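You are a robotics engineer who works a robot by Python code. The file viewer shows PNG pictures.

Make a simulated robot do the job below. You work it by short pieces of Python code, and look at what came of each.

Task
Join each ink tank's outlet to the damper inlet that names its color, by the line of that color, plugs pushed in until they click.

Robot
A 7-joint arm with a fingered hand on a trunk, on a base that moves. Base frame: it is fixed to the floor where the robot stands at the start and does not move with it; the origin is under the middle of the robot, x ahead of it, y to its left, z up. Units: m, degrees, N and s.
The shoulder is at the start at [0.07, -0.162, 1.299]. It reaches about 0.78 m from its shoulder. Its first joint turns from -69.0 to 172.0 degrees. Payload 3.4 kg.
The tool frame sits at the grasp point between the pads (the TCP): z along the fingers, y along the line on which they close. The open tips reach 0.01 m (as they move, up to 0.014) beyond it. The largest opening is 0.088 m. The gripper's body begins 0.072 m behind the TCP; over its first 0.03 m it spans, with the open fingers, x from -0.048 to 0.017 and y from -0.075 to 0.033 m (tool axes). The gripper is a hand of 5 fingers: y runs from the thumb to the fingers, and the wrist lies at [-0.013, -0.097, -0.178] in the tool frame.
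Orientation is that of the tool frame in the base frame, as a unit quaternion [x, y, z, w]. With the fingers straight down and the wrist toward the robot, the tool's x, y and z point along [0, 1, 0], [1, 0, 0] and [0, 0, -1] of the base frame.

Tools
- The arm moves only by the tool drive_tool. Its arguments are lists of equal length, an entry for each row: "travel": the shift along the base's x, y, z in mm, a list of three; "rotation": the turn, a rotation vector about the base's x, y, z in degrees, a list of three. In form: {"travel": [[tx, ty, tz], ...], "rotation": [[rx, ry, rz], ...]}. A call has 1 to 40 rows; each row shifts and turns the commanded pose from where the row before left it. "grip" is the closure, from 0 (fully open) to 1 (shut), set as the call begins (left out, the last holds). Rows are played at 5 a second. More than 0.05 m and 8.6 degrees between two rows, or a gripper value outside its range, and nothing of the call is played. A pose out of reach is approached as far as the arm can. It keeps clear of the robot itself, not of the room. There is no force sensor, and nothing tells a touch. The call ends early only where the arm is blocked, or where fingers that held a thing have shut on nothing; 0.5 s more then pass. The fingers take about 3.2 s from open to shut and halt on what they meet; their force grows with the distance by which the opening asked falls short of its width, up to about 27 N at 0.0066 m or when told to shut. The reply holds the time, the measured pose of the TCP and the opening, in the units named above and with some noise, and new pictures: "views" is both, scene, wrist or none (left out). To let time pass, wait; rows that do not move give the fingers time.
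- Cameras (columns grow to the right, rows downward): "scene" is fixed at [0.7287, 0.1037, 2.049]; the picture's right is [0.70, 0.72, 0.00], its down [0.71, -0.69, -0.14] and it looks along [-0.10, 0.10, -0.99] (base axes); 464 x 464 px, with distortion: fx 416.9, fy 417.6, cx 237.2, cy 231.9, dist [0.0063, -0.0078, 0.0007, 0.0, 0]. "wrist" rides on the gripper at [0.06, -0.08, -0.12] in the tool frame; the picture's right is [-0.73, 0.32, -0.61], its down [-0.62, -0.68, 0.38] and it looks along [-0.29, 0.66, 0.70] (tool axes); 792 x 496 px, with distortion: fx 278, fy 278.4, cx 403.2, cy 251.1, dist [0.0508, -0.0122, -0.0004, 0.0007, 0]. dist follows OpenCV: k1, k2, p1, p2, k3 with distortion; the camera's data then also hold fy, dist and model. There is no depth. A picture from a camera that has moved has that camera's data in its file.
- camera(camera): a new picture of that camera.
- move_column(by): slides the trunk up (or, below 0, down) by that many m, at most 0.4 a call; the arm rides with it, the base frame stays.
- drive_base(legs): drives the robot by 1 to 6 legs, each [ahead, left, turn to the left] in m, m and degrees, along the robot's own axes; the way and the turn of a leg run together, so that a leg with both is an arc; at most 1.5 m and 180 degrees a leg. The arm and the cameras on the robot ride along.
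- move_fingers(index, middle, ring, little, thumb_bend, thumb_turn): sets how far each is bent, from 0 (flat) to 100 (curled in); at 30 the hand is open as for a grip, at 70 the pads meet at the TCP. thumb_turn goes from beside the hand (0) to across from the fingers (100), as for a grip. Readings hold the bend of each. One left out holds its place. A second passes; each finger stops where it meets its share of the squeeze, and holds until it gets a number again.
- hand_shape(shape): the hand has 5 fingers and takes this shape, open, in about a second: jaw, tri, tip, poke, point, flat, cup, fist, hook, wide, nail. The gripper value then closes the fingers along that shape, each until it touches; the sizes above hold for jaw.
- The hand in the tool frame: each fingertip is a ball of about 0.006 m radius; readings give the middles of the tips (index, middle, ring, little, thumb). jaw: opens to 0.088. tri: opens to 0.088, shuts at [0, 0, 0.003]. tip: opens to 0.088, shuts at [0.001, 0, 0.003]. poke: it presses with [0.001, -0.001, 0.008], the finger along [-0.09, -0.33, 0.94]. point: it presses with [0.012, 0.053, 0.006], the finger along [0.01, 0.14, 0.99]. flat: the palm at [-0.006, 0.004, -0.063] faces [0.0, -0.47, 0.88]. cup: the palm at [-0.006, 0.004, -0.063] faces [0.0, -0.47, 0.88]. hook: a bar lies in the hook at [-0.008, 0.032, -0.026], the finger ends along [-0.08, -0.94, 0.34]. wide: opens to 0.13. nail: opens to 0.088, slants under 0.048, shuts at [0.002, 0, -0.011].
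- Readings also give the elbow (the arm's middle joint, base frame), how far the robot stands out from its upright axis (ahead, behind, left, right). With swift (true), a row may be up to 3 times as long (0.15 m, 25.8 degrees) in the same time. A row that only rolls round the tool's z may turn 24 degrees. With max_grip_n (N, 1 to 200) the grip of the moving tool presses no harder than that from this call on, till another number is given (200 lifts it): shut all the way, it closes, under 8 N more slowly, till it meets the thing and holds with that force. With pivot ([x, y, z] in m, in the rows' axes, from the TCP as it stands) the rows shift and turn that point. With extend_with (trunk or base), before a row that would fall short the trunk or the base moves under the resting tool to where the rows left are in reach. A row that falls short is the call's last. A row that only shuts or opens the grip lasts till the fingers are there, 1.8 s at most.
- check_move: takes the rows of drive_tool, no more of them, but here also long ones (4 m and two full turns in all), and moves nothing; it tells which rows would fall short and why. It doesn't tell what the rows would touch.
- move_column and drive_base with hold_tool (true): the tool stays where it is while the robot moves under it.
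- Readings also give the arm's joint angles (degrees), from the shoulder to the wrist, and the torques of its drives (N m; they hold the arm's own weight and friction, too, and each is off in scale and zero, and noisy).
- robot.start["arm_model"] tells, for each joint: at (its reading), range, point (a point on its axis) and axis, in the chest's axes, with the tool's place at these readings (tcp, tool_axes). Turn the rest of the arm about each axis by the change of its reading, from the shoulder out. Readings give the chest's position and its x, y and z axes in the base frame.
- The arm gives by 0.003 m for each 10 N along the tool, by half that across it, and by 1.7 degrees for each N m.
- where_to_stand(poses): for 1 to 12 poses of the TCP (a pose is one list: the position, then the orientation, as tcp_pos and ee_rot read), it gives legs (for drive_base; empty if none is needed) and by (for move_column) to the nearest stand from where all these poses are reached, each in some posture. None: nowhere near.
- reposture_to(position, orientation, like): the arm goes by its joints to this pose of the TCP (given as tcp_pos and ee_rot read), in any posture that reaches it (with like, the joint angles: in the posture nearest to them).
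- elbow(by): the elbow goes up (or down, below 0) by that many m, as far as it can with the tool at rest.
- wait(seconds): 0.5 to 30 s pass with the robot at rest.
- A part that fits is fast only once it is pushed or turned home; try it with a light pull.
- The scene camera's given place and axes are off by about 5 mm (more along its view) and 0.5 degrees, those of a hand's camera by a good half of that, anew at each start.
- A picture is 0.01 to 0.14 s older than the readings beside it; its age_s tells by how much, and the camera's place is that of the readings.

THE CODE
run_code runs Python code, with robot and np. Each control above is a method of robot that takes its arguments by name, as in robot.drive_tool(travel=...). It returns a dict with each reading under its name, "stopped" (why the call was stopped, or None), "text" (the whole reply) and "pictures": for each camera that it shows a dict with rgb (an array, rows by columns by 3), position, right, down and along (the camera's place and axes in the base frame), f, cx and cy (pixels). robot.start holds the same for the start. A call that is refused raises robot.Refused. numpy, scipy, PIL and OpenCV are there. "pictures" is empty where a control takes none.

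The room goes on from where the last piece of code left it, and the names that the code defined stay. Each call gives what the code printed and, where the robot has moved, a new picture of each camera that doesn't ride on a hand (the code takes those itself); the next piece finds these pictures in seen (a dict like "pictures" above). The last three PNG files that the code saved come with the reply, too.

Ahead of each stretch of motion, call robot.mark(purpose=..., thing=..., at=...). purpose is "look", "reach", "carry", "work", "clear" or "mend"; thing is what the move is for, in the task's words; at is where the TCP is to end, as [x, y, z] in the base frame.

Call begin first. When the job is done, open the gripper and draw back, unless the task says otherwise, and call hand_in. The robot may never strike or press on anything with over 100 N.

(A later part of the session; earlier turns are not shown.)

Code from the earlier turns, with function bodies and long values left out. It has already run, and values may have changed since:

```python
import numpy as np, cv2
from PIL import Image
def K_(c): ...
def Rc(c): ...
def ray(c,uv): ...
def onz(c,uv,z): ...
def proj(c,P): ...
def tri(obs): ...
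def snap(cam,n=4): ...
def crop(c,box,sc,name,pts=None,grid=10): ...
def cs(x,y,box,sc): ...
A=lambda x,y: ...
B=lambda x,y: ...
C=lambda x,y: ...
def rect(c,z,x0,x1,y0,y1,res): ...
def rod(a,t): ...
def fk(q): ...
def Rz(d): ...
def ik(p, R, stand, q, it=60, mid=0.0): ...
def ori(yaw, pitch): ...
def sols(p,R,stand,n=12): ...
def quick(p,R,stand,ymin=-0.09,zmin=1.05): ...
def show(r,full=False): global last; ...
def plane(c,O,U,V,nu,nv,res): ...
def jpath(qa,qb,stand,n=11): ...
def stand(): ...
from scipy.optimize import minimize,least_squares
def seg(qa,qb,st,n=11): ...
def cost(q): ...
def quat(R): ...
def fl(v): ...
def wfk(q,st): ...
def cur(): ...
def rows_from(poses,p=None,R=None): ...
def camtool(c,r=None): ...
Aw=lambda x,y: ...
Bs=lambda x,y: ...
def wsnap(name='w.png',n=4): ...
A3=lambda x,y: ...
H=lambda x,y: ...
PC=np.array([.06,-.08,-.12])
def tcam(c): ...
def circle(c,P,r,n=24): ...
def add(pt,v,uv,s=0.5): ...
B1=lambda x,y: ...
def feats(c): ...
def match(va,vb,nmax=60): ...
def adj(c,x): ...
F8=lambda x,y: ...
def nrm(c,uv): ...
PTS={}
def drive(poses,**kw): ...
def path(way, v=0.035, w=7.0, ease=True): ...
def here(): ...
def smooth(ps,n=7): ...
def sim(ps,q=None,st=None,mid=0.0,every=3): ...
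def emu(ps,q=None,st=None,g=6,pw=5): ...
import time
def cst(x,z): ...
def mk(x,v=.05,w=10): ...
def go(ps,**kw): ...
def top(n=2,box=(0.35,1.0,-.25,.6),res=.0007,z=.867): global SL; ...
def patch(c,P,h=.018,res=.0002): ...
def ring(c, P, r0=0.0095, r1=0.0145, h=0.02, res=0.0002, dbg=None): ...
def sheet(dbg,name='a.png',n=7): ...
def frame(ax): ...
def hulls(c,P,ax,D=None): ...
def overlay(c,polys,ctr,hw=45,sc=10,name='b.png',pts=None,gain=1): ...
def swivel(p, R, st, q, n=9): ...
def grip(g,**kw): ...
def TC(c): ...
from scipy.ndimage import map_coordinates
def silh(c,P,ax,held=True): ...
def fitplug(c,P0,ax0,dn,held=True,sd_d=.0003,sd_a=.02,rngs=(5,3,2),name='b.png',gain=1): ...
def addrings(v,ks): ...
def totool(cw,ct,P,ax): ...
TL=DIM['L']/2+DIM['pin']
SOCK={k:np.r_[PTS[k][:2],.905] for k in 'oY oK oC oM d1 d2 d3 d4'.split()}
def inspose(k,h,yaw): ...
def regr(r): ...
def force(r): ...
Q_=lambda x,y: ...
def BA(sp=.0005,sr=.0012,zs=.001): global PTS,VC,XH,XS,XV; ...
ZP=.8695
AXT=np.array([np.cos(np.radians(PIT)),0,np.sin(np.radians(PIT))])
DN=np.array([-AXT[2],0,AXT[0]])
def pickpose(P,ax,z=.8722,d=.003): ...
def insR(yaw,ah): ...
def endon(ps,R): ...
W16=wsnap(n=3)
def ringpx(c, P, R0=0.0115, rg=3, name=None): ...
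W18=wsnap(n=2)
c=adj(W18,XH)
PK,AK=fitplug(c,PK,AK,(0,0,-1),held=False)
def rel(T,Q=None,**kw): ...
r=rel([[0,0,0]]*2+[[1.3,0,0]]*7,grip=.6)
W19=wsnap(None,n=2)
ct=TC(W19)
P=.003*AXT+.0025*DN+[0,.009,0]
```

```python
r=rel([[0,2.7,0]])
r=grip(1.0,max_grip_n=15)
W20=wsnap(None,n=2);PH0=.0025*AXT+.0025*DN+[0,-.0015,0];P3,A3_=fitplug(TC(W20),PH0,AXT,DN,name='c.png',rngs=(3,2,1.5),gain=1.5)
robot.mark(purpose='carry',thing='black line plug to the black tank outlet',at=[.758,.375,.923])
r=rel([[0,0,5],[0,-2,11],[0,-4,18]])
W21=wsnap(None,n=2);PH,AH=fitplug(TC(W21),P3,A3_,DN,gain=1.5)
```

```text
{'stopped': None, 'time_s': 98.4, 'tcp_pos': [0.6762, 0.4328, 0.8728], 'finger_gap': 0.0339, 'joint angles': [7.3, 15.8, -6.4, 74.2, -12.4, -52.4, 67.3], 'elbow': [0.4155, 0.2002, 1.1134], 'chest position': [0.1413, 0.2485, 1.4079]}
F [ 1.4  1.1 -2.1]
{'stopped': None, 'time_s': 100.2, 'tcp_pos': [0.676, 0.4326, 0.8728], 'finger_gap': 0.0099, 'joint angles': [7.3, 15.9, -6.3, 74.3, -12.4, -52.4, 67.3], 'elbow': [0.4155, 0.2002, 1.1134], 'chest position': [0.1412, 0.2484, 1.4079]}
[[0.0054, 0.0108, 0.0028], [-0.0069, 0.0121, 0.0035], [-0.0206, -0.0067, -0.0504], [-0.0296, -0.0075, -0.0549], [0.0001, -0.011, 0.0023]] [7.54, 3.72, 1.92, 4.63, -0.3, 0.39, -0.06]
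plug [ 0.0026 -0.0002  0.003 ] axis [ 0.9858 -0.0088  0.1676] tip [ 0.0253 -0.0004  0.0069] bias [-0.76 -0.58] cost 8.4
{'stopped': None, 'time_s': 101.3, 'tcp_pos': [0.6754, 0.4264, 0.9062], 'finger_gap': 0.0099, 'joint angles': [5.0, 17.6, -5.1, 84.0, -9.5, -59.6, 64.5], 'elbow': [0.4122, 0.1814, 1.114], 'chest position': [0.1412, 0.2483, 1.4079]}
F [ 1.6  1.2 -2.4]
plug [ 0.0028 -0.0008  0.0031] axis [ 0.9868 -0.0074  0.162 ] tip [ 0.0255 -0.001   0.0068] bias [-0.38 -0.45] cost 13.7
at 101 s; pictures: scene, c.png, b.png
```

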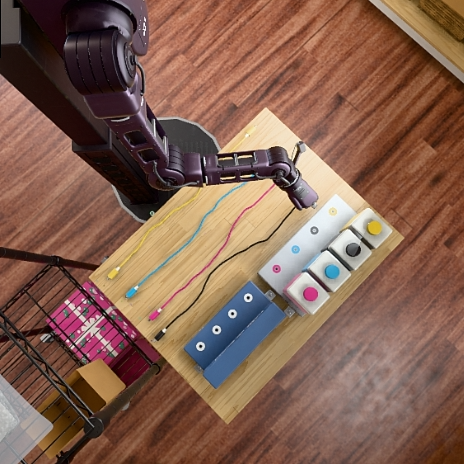

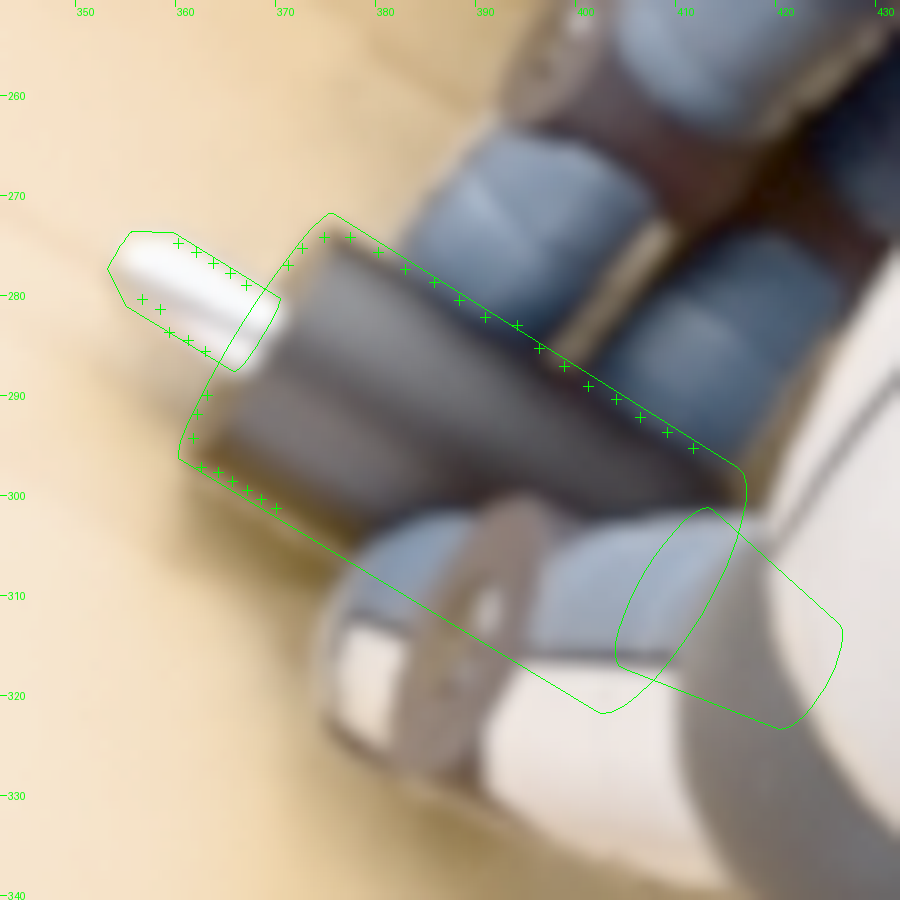

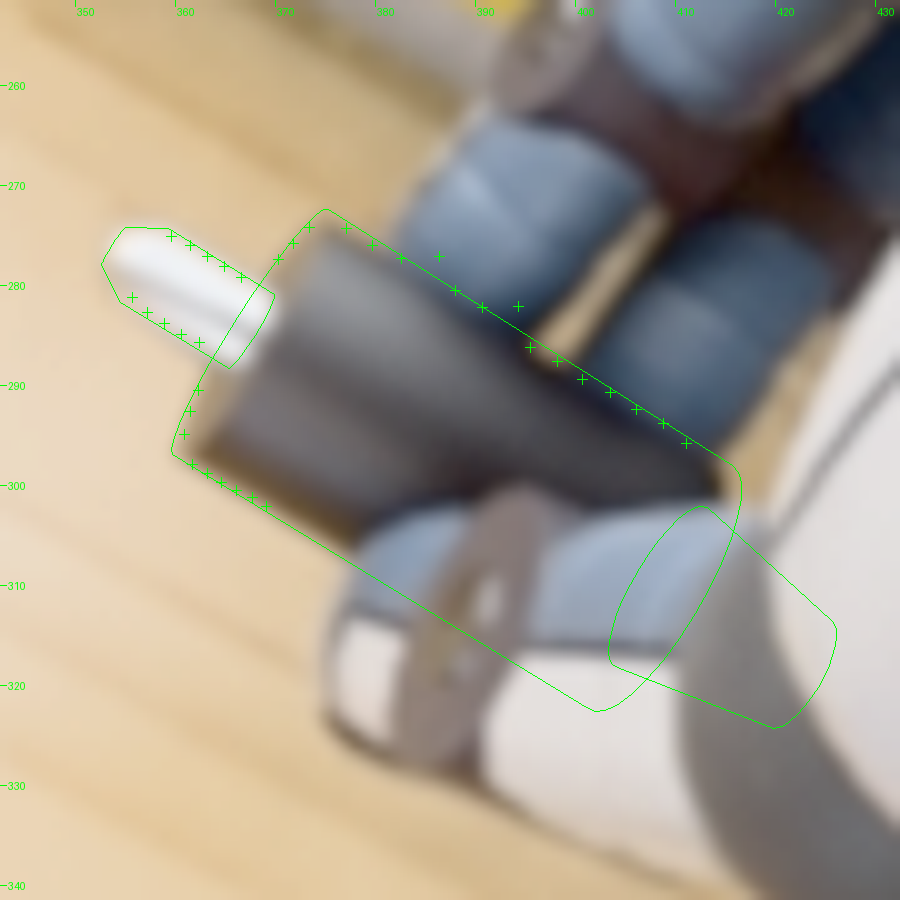

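```python
YAW=55
p,R=inspose('oK',.04,YAW);print(p,R@PC)
ps=endon(path([here(),(.68,.425,.945,14,-15),(.715,.41,.975,40,-58),(*p,YAW,-80)],v=.03,w=6.5),R);print(len(ps))
print(robot.check_move(**rows_from(ps+[inspose('oK',-.012,YAW)]))['text'])
r=go(ps);print(r['fingertips'])
time.sleep(.6);W22=wsnap(n=3);top()
P2,A2=fitplug(TC(W22),PH,AH,DN,rngs=(3,2,1.5),gain=2)
```

```text
[0.7578 0.3744 0.9723] [-0.1507  0.0082 -0.0403]
19
every row is in reach
fingertips at the last pose, as now bent (base frame): [[0.767, 0.382, 0.913], [0.769, 0.381, 0.927], [0.715, 0.398, 0.95], [0.712, 0.4, 0.961], [0.755, 0.363, 0.92]]
{'stopped': None, 'time_s': 105.5, 'tcp_pos': [0.7572, 0.3733, 0.9734], 'finger_gap': 0.0099, 'joint angles': [10.0, 21.6, -23.1, 67.8, -68.1, -58.6, 23.9], 'elbow': [0.438, 0.1907, 1.1246], 'chest position': [0.1415, 0.2481, 1.4074]}
[[0.0076, 0.0103, 0.0033], [-0.0069, 0.0121, 0.0035], [-0.0211, -0.0047, -0.0551], [-0.0308, -0.0057, -0.0589], [0.0007, -0.0116, 0.0023]]
plug [ 0.0025 -0.0004  0.003 ] axis [0.9861 0.0178 0.1654] tip [ 0.0252 -0.      0.0068] bias [-0.26 -0.41] cost 23.5
at 106 s; pictures: scene, w.png, a.png, b.png
```

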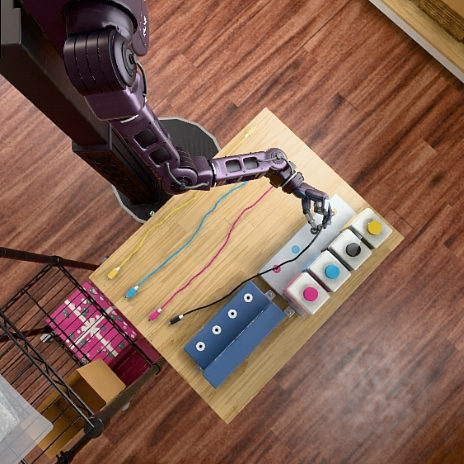

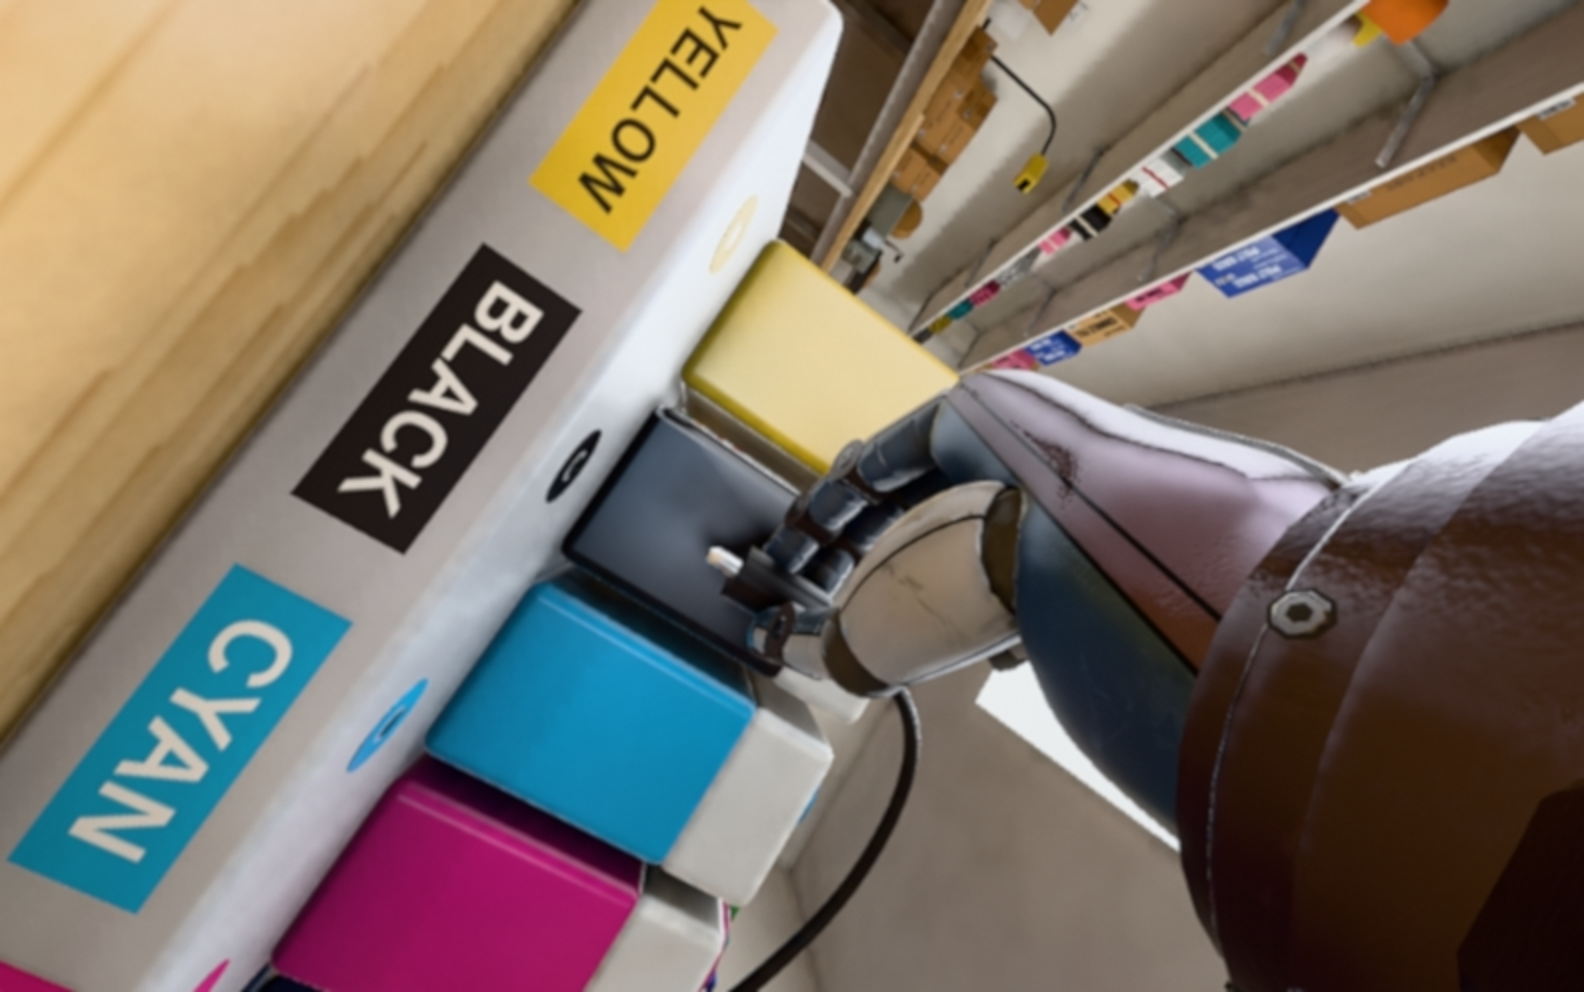

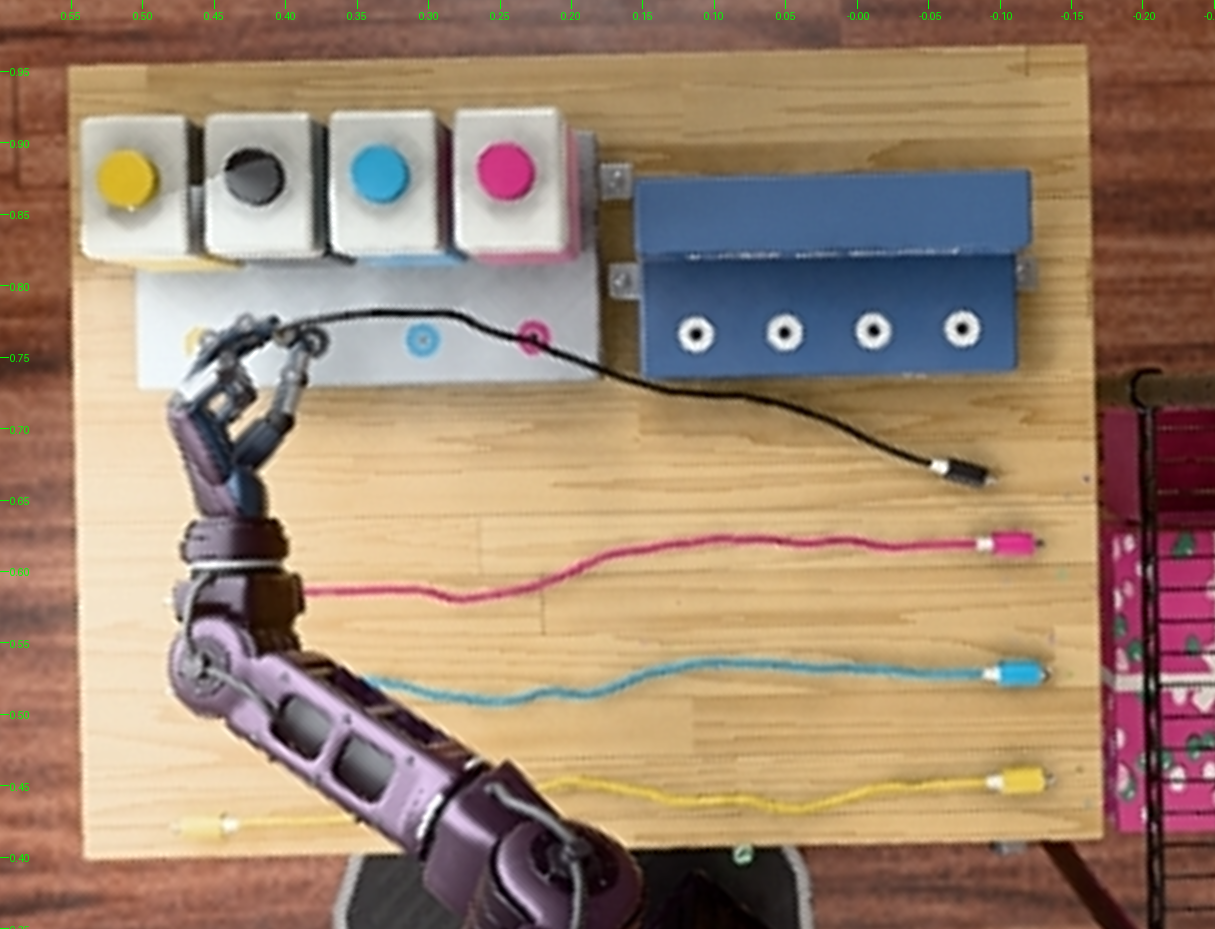

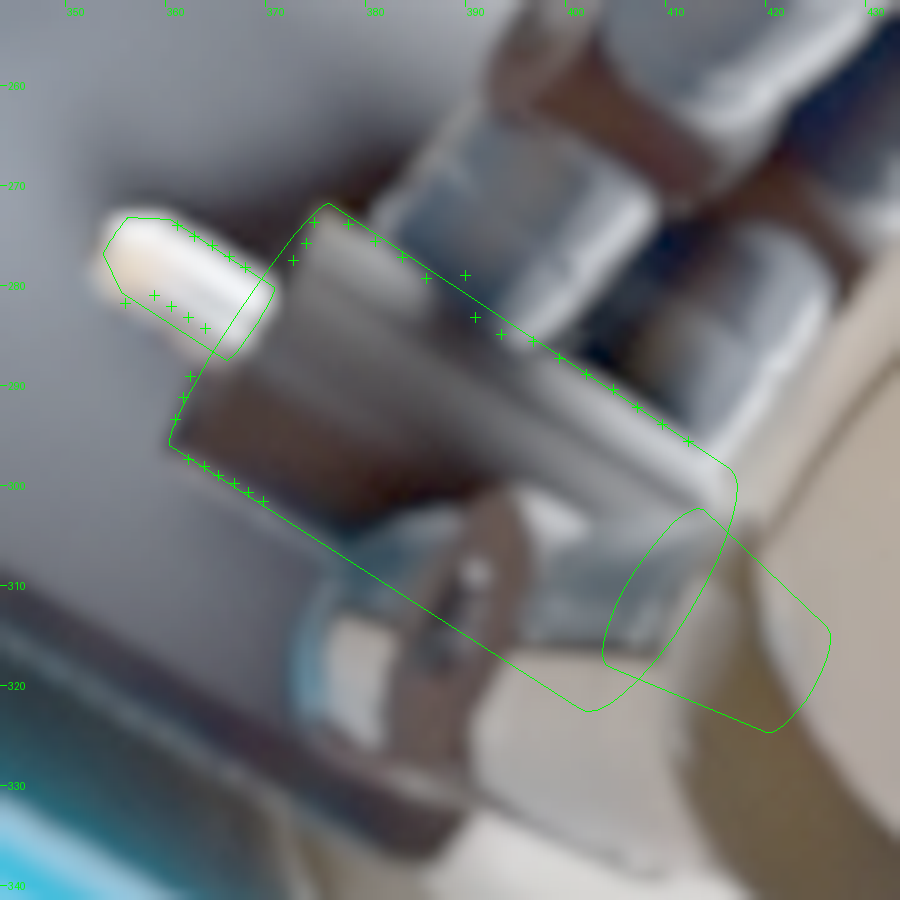

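```python
def locate(w,ks,extra=()):
    c=adj(w,XH);ob=[(SOCK[k],ringpx(c,SOCK[k],rg=4)[0]) for k in ks]+list(extra)
    s=least_squares(lambda x:np.r_[np.concatenate([(proj(adj(c,x/1000),P)-u)/.35 for P,u in ob]),x[:3]/.6,x[3:]/1.5],np.zeros(6))
    print('pose corr',s.x.round(2),'res',(s.fun[:-6]*.35).round(1));return adj(c,s.x/1000)
def toworld(cw,w,P,ax):
    ct=TC(w);M=Rc(cw).T@Rc(ct);return cw['position']+M@(P-ct['position']),M@ax
cw=locate(W22,['oY','oK','oC']);Pw,aw=toworld(cw,W22,PH,AH);tip=Pw+TL*aw;print('tip-socket mm',(tip-SOCK['oK'])*1000,aw)
SL=adj(snap('scene',8),XS)
overlay(SL,hulls(SL,Pw,aw),proj(SL,Pw),14,32,'a.png',pts=proj(SL,SOCK['oK']))
```

```text
pose corr [-1.19  1.07  0.82  0.52  0.53  1.23] res [-0.1  0.1 -0.4  0.2  0.3 -0.1]
tip-socket mm [ 1.7496 -0.7944 41.4699] [-0.0038 -0.0032 -1.    ]
at 106 s; pictures: a.png
```

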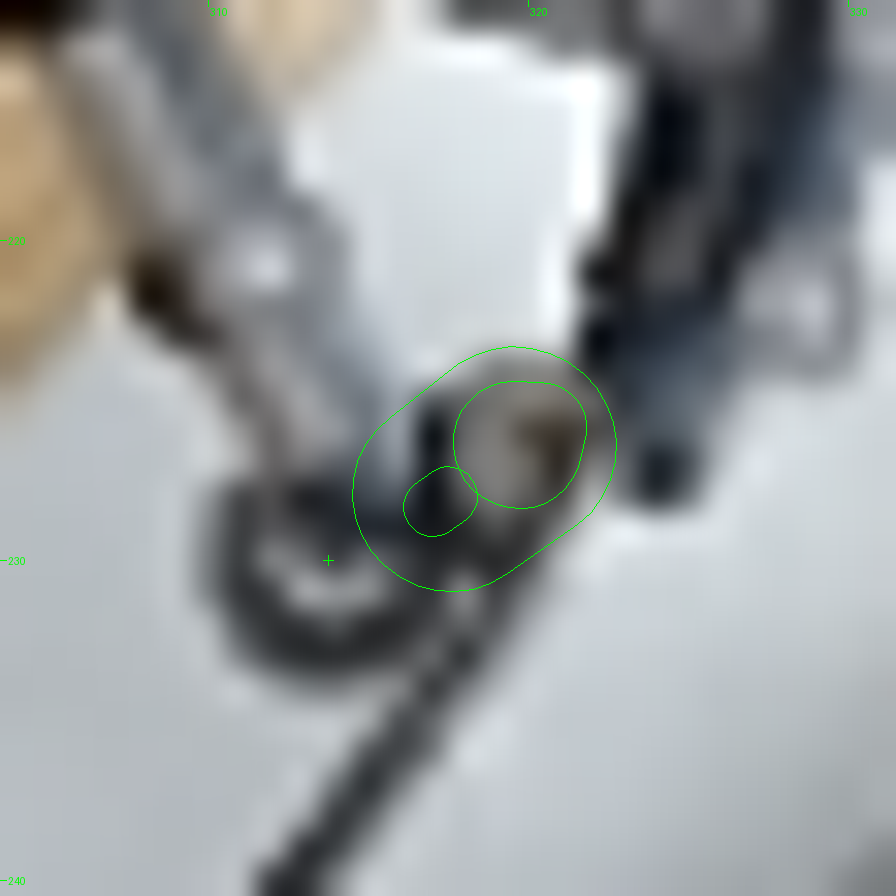

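```python
# regularise the socket rows to their even spacing
for g,sp_ in ((['oY','oK','oC','oM'],.075),(['d1','d2','d3','d4'],.06)):
    X=np.array([SOCK[k] for k in g]);m=X.mean(0);u=X[3]-X[0];u[2]=0;u/=np.linalg.norm(u)
    for i,k in enumerate(g): SOCK[k]=m+(i-1.5)*sp_*u
ROW=u
def track(cref,w,k,hw=.1):
    c=adj(w,XH);res=.0003;nu=int(2*hw/res);nv=110;O=SOCK[k]+[-.0303,0,-.0045]-hw*ROW;Vv=np.array([0,0,-1.])
    for it in range(2):
        a,b=[cv2.cvtColor(np.array(plane(x,O,ROW,Vv,nu,nv,res)),cv2.COLOR_RGB2GRAY).astype(np.float32) for x in (cref,c)]
        a,b=[np.clip(128+(cv2.GaussianBlur(x,(0,0),1.2)/(cv2.GaussianBlur(x,(0,0),10)+5)-1)*150,0,255).astype(np.uint8) for x in (a,b)]
        p0=cv2.goodFeaturesToTrack(a,80,.05,10,blockSize=7);p0=p0[(p0[:,0,1]>12)&(p0[:,0,1]<nv-12)]
        p1,ok,err=cv2.calcOpticalFlowPyrLK(a,b,p0,None,winSize=(25,25),maxLevel=2)
        m=(ok[:,0]==1)&(np.linalg.norm(p1-p0,axis=2)[:,0]<15);f3=lambda p:O+res*(np.outer(p[m,0,0],ROW)+np.outer(p[m,0,1],Vv))
        X=f3(p0);U=proj(c,f3(p1));c0=adj(w,XH)
        def f(x):
            e=((proj(adj(c0,x/1000),X)-U)/.5).ravel();return np.r_[np.sign(e)*np.sqrt(np.log1p(e*e)),x[:3]/1.,x[3:]/2.]
        s=least_squares(f,np.zeros(6));c=adj(c0,s.x/1000)
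    print('track n',m.sum(),'corr',s.x.round(2),'med res',np.median(np.abs(proj(c,X)-U)).round(2));return c
def check(cref,k,name='b.png',gain=1.6,n=2):
    global WL,CL
    WL=wsnap(None,n=n);CL=track(cref,WL,k);Pw,aw=toworld(CL,WL,PH,AH);e=(Pw+TL*aw-SOCK[k])*1000;print('tip-socket mm',e.round(2),aw)
    overlay(CL,hulls(CL,Pw,aw),proj(CL,Pw+.008*aw),55,8,name,pts=proj(CL,SOCK[k]),gain=gain);return e
CREF=cw
r=rel([[-1.3,.8,-10],[0,0,-14],[0,0,-9],[0,0,-4.5]]);time.sleep(.3)
e=check(CREF,'oK');Image.fromarray(WL['rgb']).save('w.png')
```

```text
{'stopped': None, 'time_s': 106.8, 'tcp_pos': [0.7566, 0.3762, 0.9351], 'finger_gap': 0.0099, 'joint angles': [13.9, 18.7, -26.1, 53.5, -74.3, -57.4, 35.5], 'elbow': [0.4384, 0.2149, 1.1264], 'chest position': [0.1413, 0.2485, 1.4074]}
F [-0.  -0.3  0. ]
track n 58 corr [-0.89  0.44 -0.02  2.91  2.25  0.26] med res 0.05
tip-socket mm [-0.12 -0.08  3.98] [-0.004  -0.0022 -1.    ]
at 107 s; pictures: scene, b.png, w.png
```

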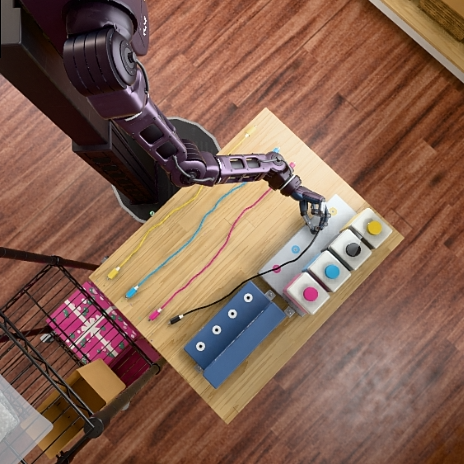

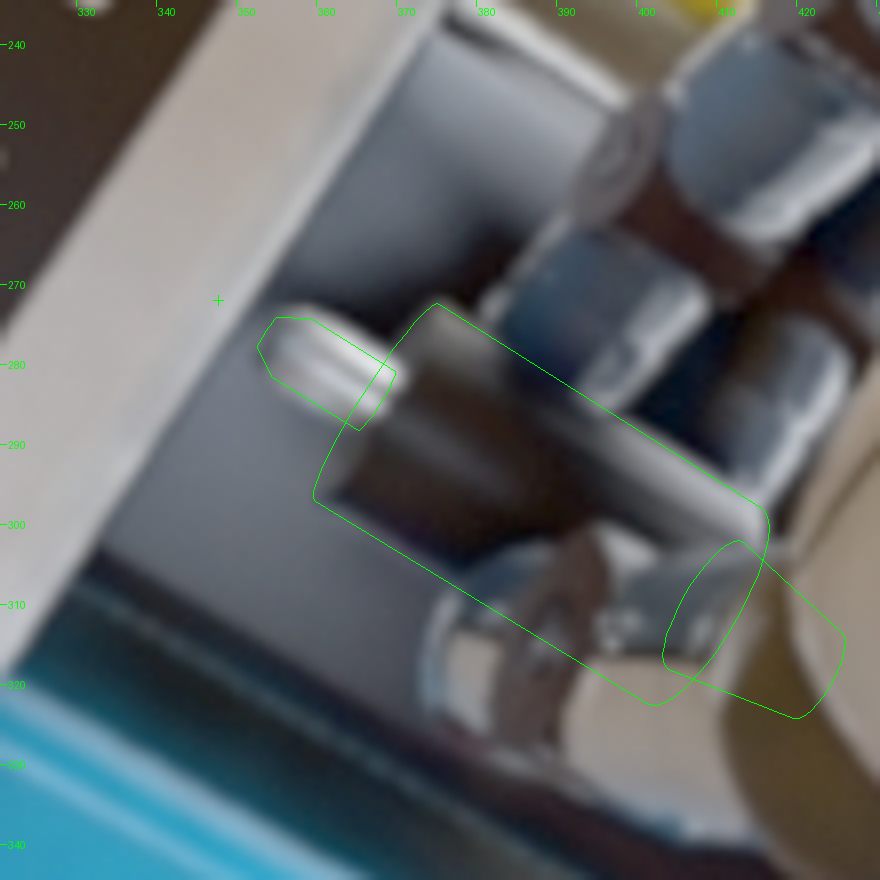

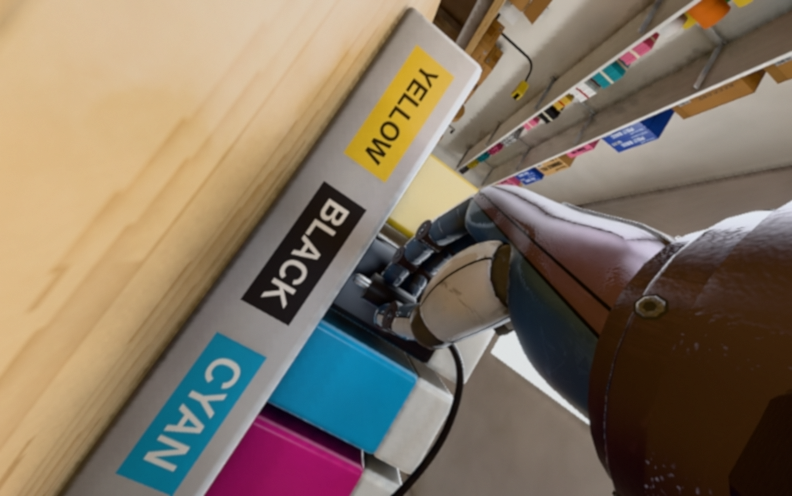

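```python
robot.mark(purpose='work',thing='black line plug into the black tank outlet',at=[.7566,.3755,.921])
r=rel([[0,0,-3],[0,0,-2.5],[0,0,-2]]);time.sleep(.2)
e=check(CREF,'oK')
```

```text
{'stopped': None, 'time_s': 107.7, 'tcp_pos': [0.7571, 0.3749, 0.9297], 'finger_gap': 0.0095, 'joint angles': [15.0, 18.1, -26.8, 50.1, -75.6, -57.2, 38.3], 'elbow': [0.4397, 0.2223, 1.1269], 'chest position': [0.1418, 0.2476, 1.408]}
F [-1.1  0.6  3.9]
track n 58 corr [1.34 2.   1.42 2.74 0.51 1.19] med res 0.04
tip-socket mm [ 0.88 -0.05 -1.77] [-0.0012 -0.0007 -1.    ]
at 108 s; pictures: scene, b.png
```

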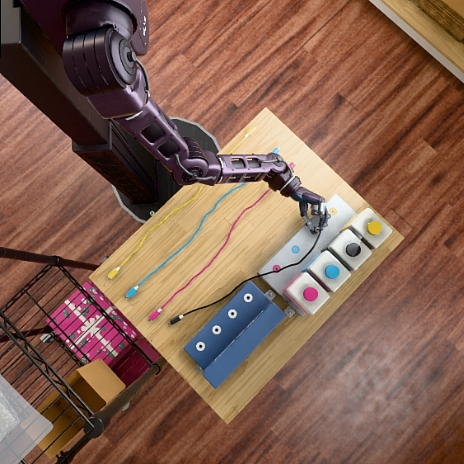

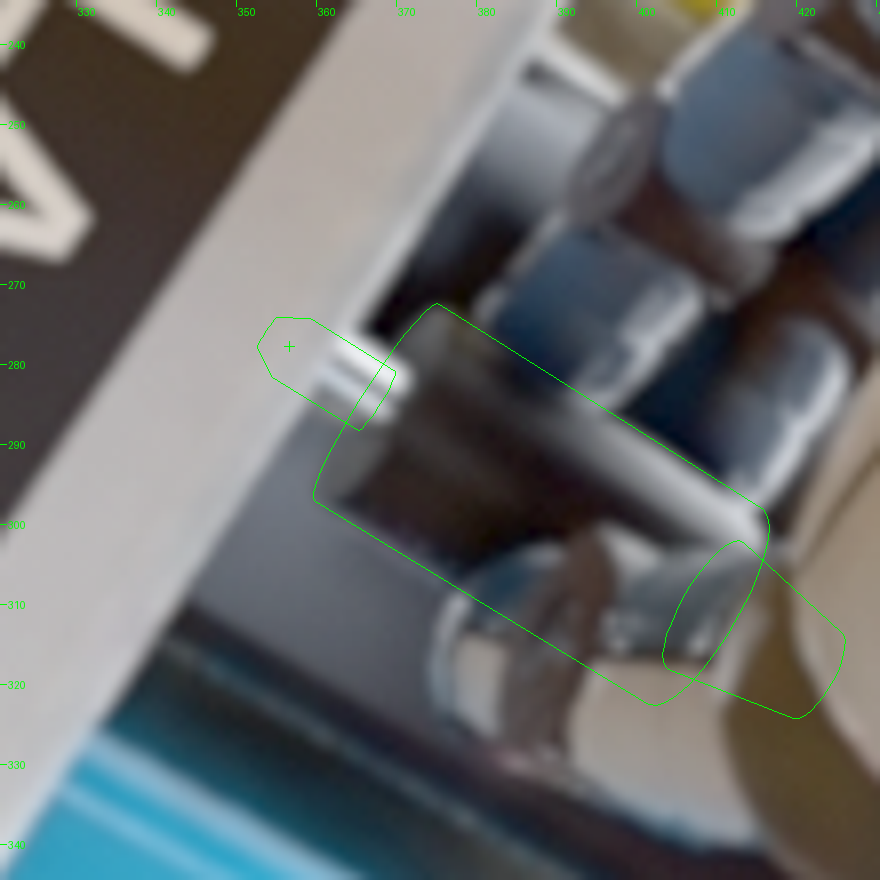

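```python
r=rel([[-1,.2,-.5],[0,0,-1.5]]);time.sleep(.2);print(force(r)[0],r['fingertips'])
e=check(CREF,'oK')
```

```text
{'stopped': None, 'time_s': 108.6, 'tcp_pos': [0.757, 0.3757, 0.9281], 'finger_gap': 0.0095, 'joint angles': [15.4, 17.8, -27.1, 48.8, -76.3, -57.3, 39.5], 'elbow': [0.4374, 0.2266, 1.1271], 'chest position': [0.1415, 0.2476, 1.4079]}
F [-0.3  1.4  6.4]
[-2.7688 -0.8603 -0.1698 -1.8509  1.0903  0.4673  0.1935] [[0.0074, 0.0112, 0.003], [-0.0069, 0.0121, 0.0035], [-0.0208, -0.0044, -0.055], [-0.0308, -0.0057, -0.0589], [-0.0009, -0.0099, 0.0016]]
track n 58 corr [-0.39  1.06  1.27  0.96  0.61  1.55] med res 0.03
tip-socket mm [ 0.33  0.44 -4.05] [ 0.0027  0.0002 -1.    ]
at 109 s; pictures: scene, b.png
```

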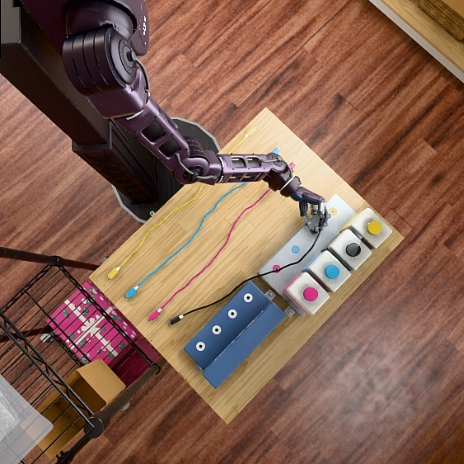

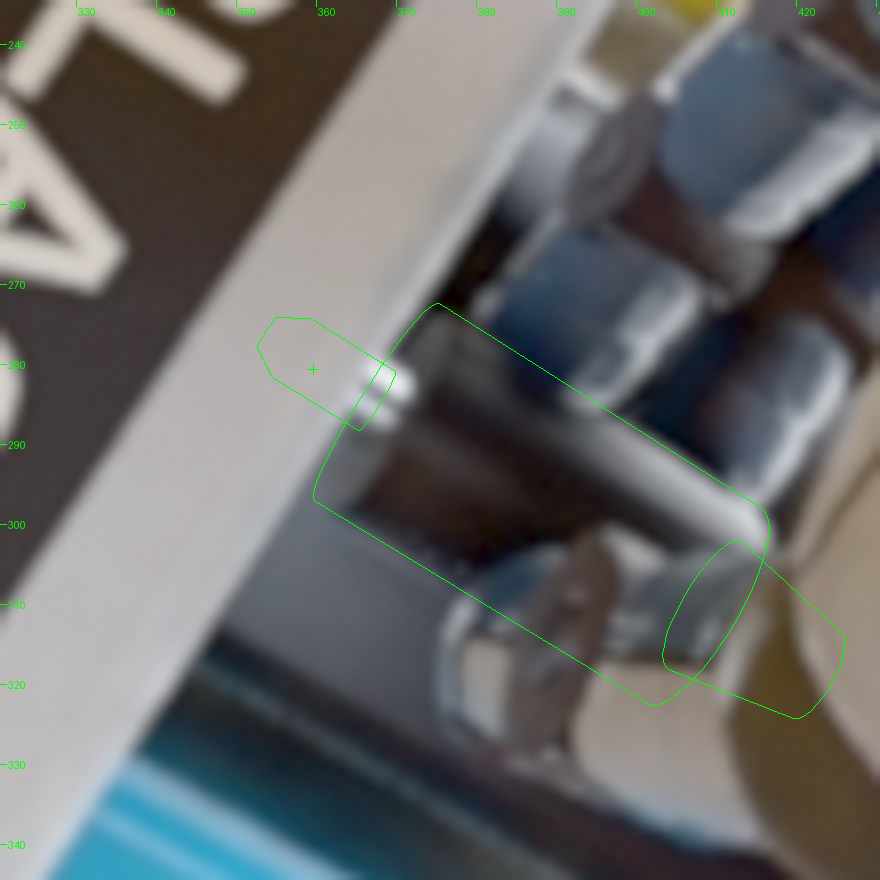

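```python
r=rel([[-.2,0,-2],[0,0,-2]]);time.sleep(.2);print(force(r)[0],r['fingertips'])
e=check(CREF,'oK')
```

```text
{'stopped': None, 'time_s': 109.5, 'tcp_pos': [0.7567, 0.3762, 0.9259], 'finger_gap': 0.0097, 'joint angles': [15.9, 17.5, -27.5, 47.4, -76.9, -57.3, 40.5], 'elbow': [0.4391, 0.2268, 1.1268], 'chest position': [0.1399, 0.2477, 1.4059]}
F [0.1 1.6 8.8]
[-4.4091 -1.4025 -0.04   -2.0506  1.5234  0.76    0.1736] [[0.0074, 0.0112, 0.003], [-0.0069, 0.0121, 0.0035], [-0.0208, -0.0044, -0.055], [-0.0308, -0.0057, -0.0589], [-0.0018, -0.0108, 0.0025]]
track n 58 corr [0.07 1.14 0.68 2.03 0.89 0.36] med res 0.03
tip-socket mm [ 0.16  0.76 -6.08] [ 0.0031  0.0012 -1.    ]
at 110 s; pictures: scene, b.png
```

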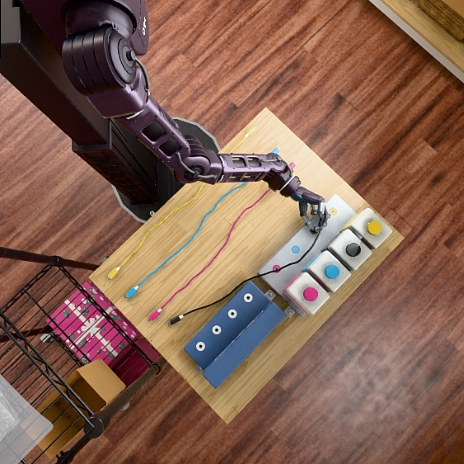

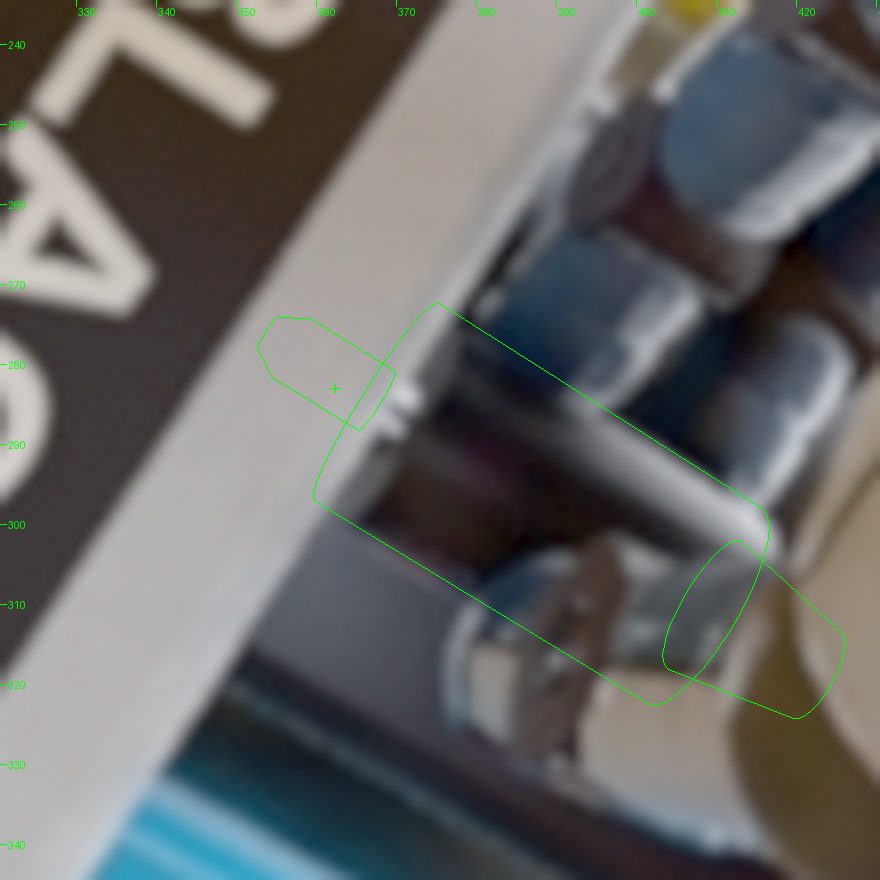

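```python
r=rel([[0,0,-2.3],[0,0,-2.2]]);time.sleep(.2);print(force(r)[0],r['fingertips'])
e=check(CREF,'oK')
```

```text
{'stopped': None, 'time_s': 110.3, 'tcp_pos': [0.7561, 0.3767, 0.9219], 'finger_gap': 0.0097, 'joint angles': [16.6, 17.0, -28.0, 45.4, -77.8, -57.4, 42.2], 'elbow': [0.4408, 0.2338, 1.1289], 'chest position': [0.1382, 0.2485, 1.4087]}
F [-0.3  2.  12.3]
[-5.7829 -1.7961 -0.1474 -3.0014  2.034   1.1276  0.3135] [[0.007, 0.0095, 0.0032], [-0.0073, 0.0109, 0.0026], [-0.0208, -0.0044, -0.055], [-0.0308, -0.0057, -0.0589], [-0.0035, -0.0107, 0.0019]]
track n 58 corr [-0.01  0.93  1.47  1.63  0.49 -0.76] med res 0.03
tip-socket mm [-0.9   1.23 -9.03] [ 0.0062  0.0012 -1.    ]
at 110 s; pictures: scene, b.png
```

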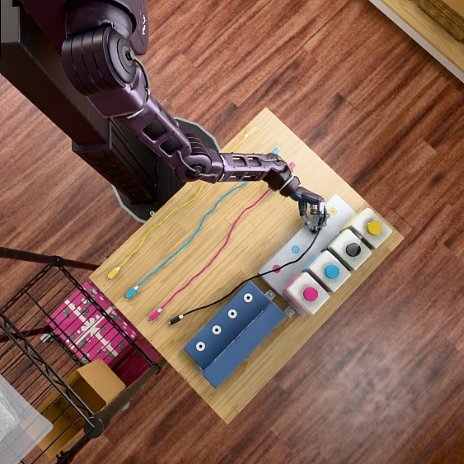

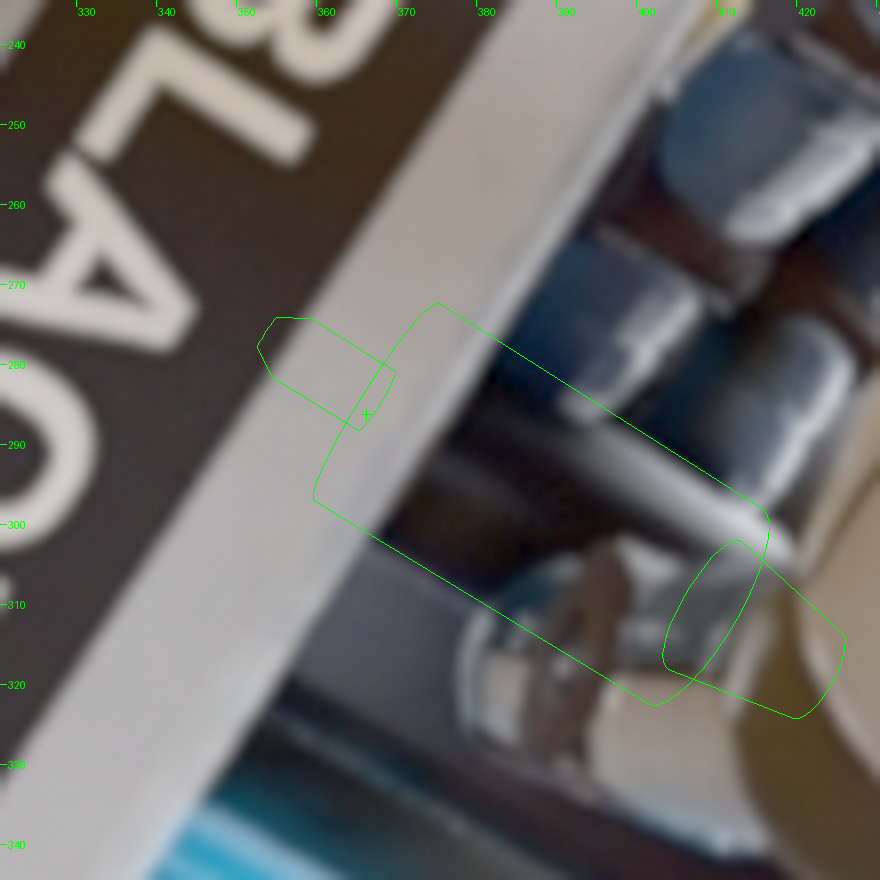

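```python
r=rel([[.5,0,-2],[0,0,-2]]);time.sleep(.2);print(force(r)[0],r['fingertips'])
e=check(CREF,'oK')
```

```text
{'stopped': None, 'time_s': 111.0, 'tcp_pos': [0.7559, 0.3764, 0.9179], 'finger_gap': 0.0095, 'joint angles': [17.3, 16.7, -28.4, 43.3, -78.2, -57.1, 43.6], 'elbow': [0.4384, 0.2332, 1.1276], 'chest position': [0.1381, 0.2486, 1.4081]}
F [-2.3  2.2 12.3]
[-5.0887 -0.7644 -0.1631 -3.5789  1.8518  1.1231  0.3536] [[0.007, 0.0095, 0.0032], [-0.0071, 0.0115, 0.0022], [-0.0208, -0.0044, -0.055], [-0.0308, -0.0057, -0.0589], [-0.0019, -0.0105, 0.0022]]
track n 58 corr [-0.99  0.85  0.85  2.97  1.95 -1.75] med res 0.04
tip-socket mm [ -1.23   1.31 -13.19] [ 0.0037  0.0016 -1.    ]
at 111 s; pictures: scene, b.png
```

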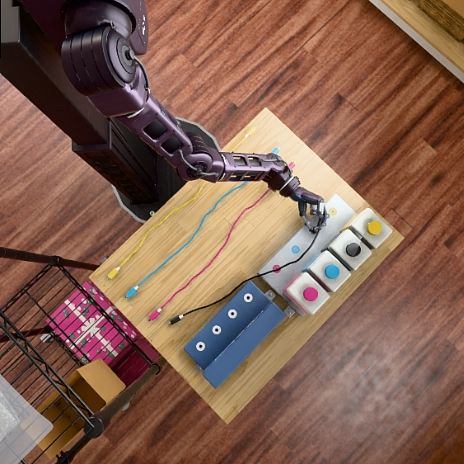

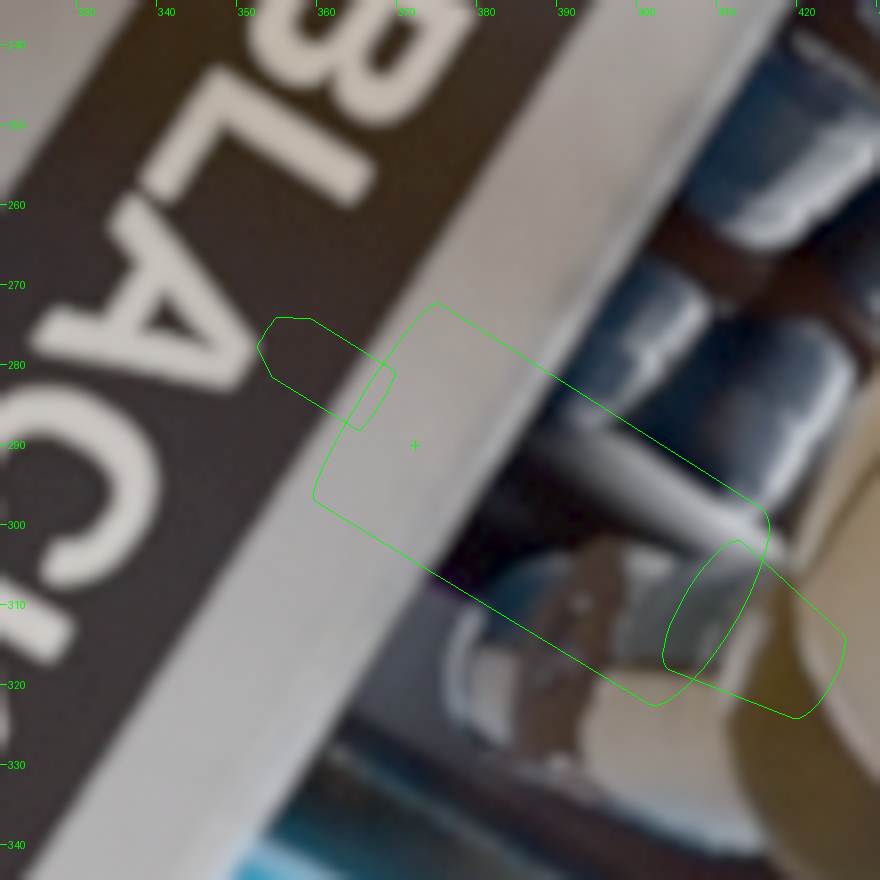

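```python
r=rel([[0,0,4],[0,0,4],[0,0,2.5]]);time.sleep(.2);print(force(r)[0],r['fingertips'])
e=check(CREF,'oK')
```

```text
{'stopped': None, 'time_s': 112.3, 'tcp_pos': [0.7561, 0.376, 0.9227], 'finger_gap': 0.0097, 'joint angles': [15.6, 17.4, -27.3, 47.9, -76.4, -57.1, 39.9], 'elbow': [0.4372, 0.226, 1.127], 'chest position': [0.1409, 0.2492, 1.4087]}
F [-4.8  0.4 -1.4]
[ 1.6892  2.6091  0.9222  0.1767 -0.3848 -0.2881  0.0336] [[0.007, 0.0095, 0.0032], [-0.0072, 0.0097, 0.0017], [-0.0208, -0.0044, -0.055], [-0.0308, -0.0057, -0.0589], [0.0034, -0.0112, 0.0028]]
track n 58 corr [-1.06  1.08  1.05  2.36  1.44 -2.03] med res 0.04
tip-socket mm [-1.51  0.79 -8.85] [-0.0054 -0.0006 -1.    ]
at 112 s; pictures: scene, b.png
```

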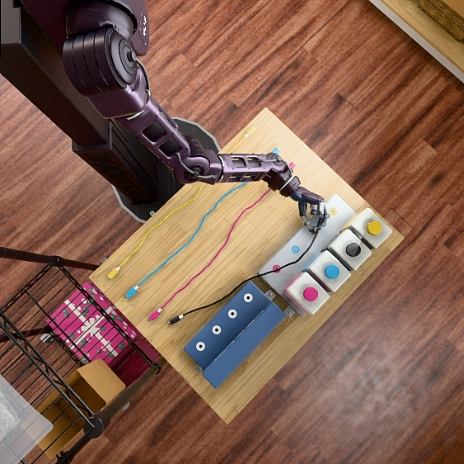

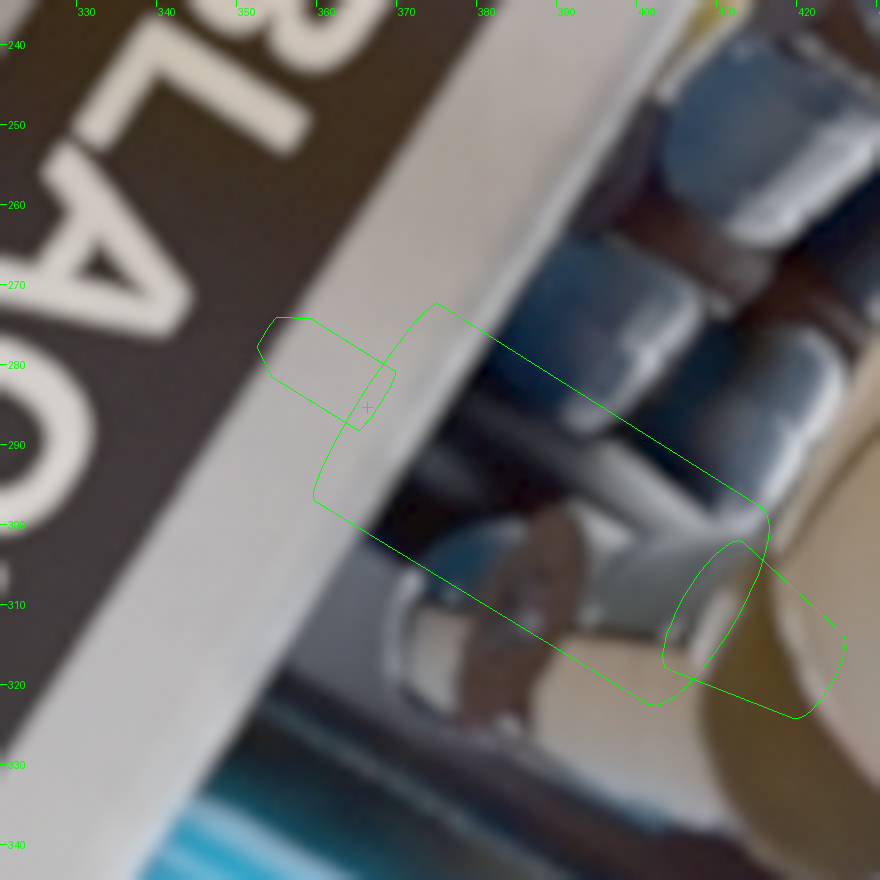

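```python
robot.mark(purpose='clear',thing='black line plug in the tank outlet',at=[.70,.405,.975])
r=grip(.66)
h=here();b=-(Rz(h[3]-90)@[1,0,0])
r=go(path([h,(h[0]+.025*b[0],h[1]+.025*b[1],h[2]+.015,h[3],h[4]),(.69,.39,.985,60,-72)],v=.025))
W23=wsnap(n=2);top(4);c=adj(W23,XH);P=SOCK['oK']+[0,0,.014];overlay(c,hulls(c,P,(0,0,-1)),proj(c,P),40,10,gain=1.6)
```

```text
{'stopped': None, 'time_s': 113.8, 'tcp_pos': [0.7554, 0.3746, 0.9241], 'finger_gap': 0.0293, 'joint angles': [15.8, 17.5, -27.4, 47.7, -76.6, -57.2, 40.2], 'elbow': [0.4363, 0.2254, 1.1291], 'chest position': [0.1414, 0.2483, 1.4069]}
[[0.0073, 0.0198, 0.0034], [-0.0076, 0.0217, 0.0039], [-0.0211, -0.0064, -0.0468], [-0.0316, -0.0057, -0.0527], [-0.0001, -0.0217, 0.0027]] [8.59, 3.12, 1.92, 3.71, -0.53, -0.31, -0.07]
{'stopped': None, 'time_s': 115.6, 'tcp_pos': [0.6905, 0.3906, 0.9852], 'finger_gap': 0.0293, 'joint angles': [0.0, 20.7, -21.6, 89.5, -59.1, -60.6, 12.5], 'elbow': [0.3995, 0.1512, 1.1158], 'chest position': [0.141, 0.248, 1.4069]}
at 116 s; pictures: scene, w.png, a.png, b.png
```

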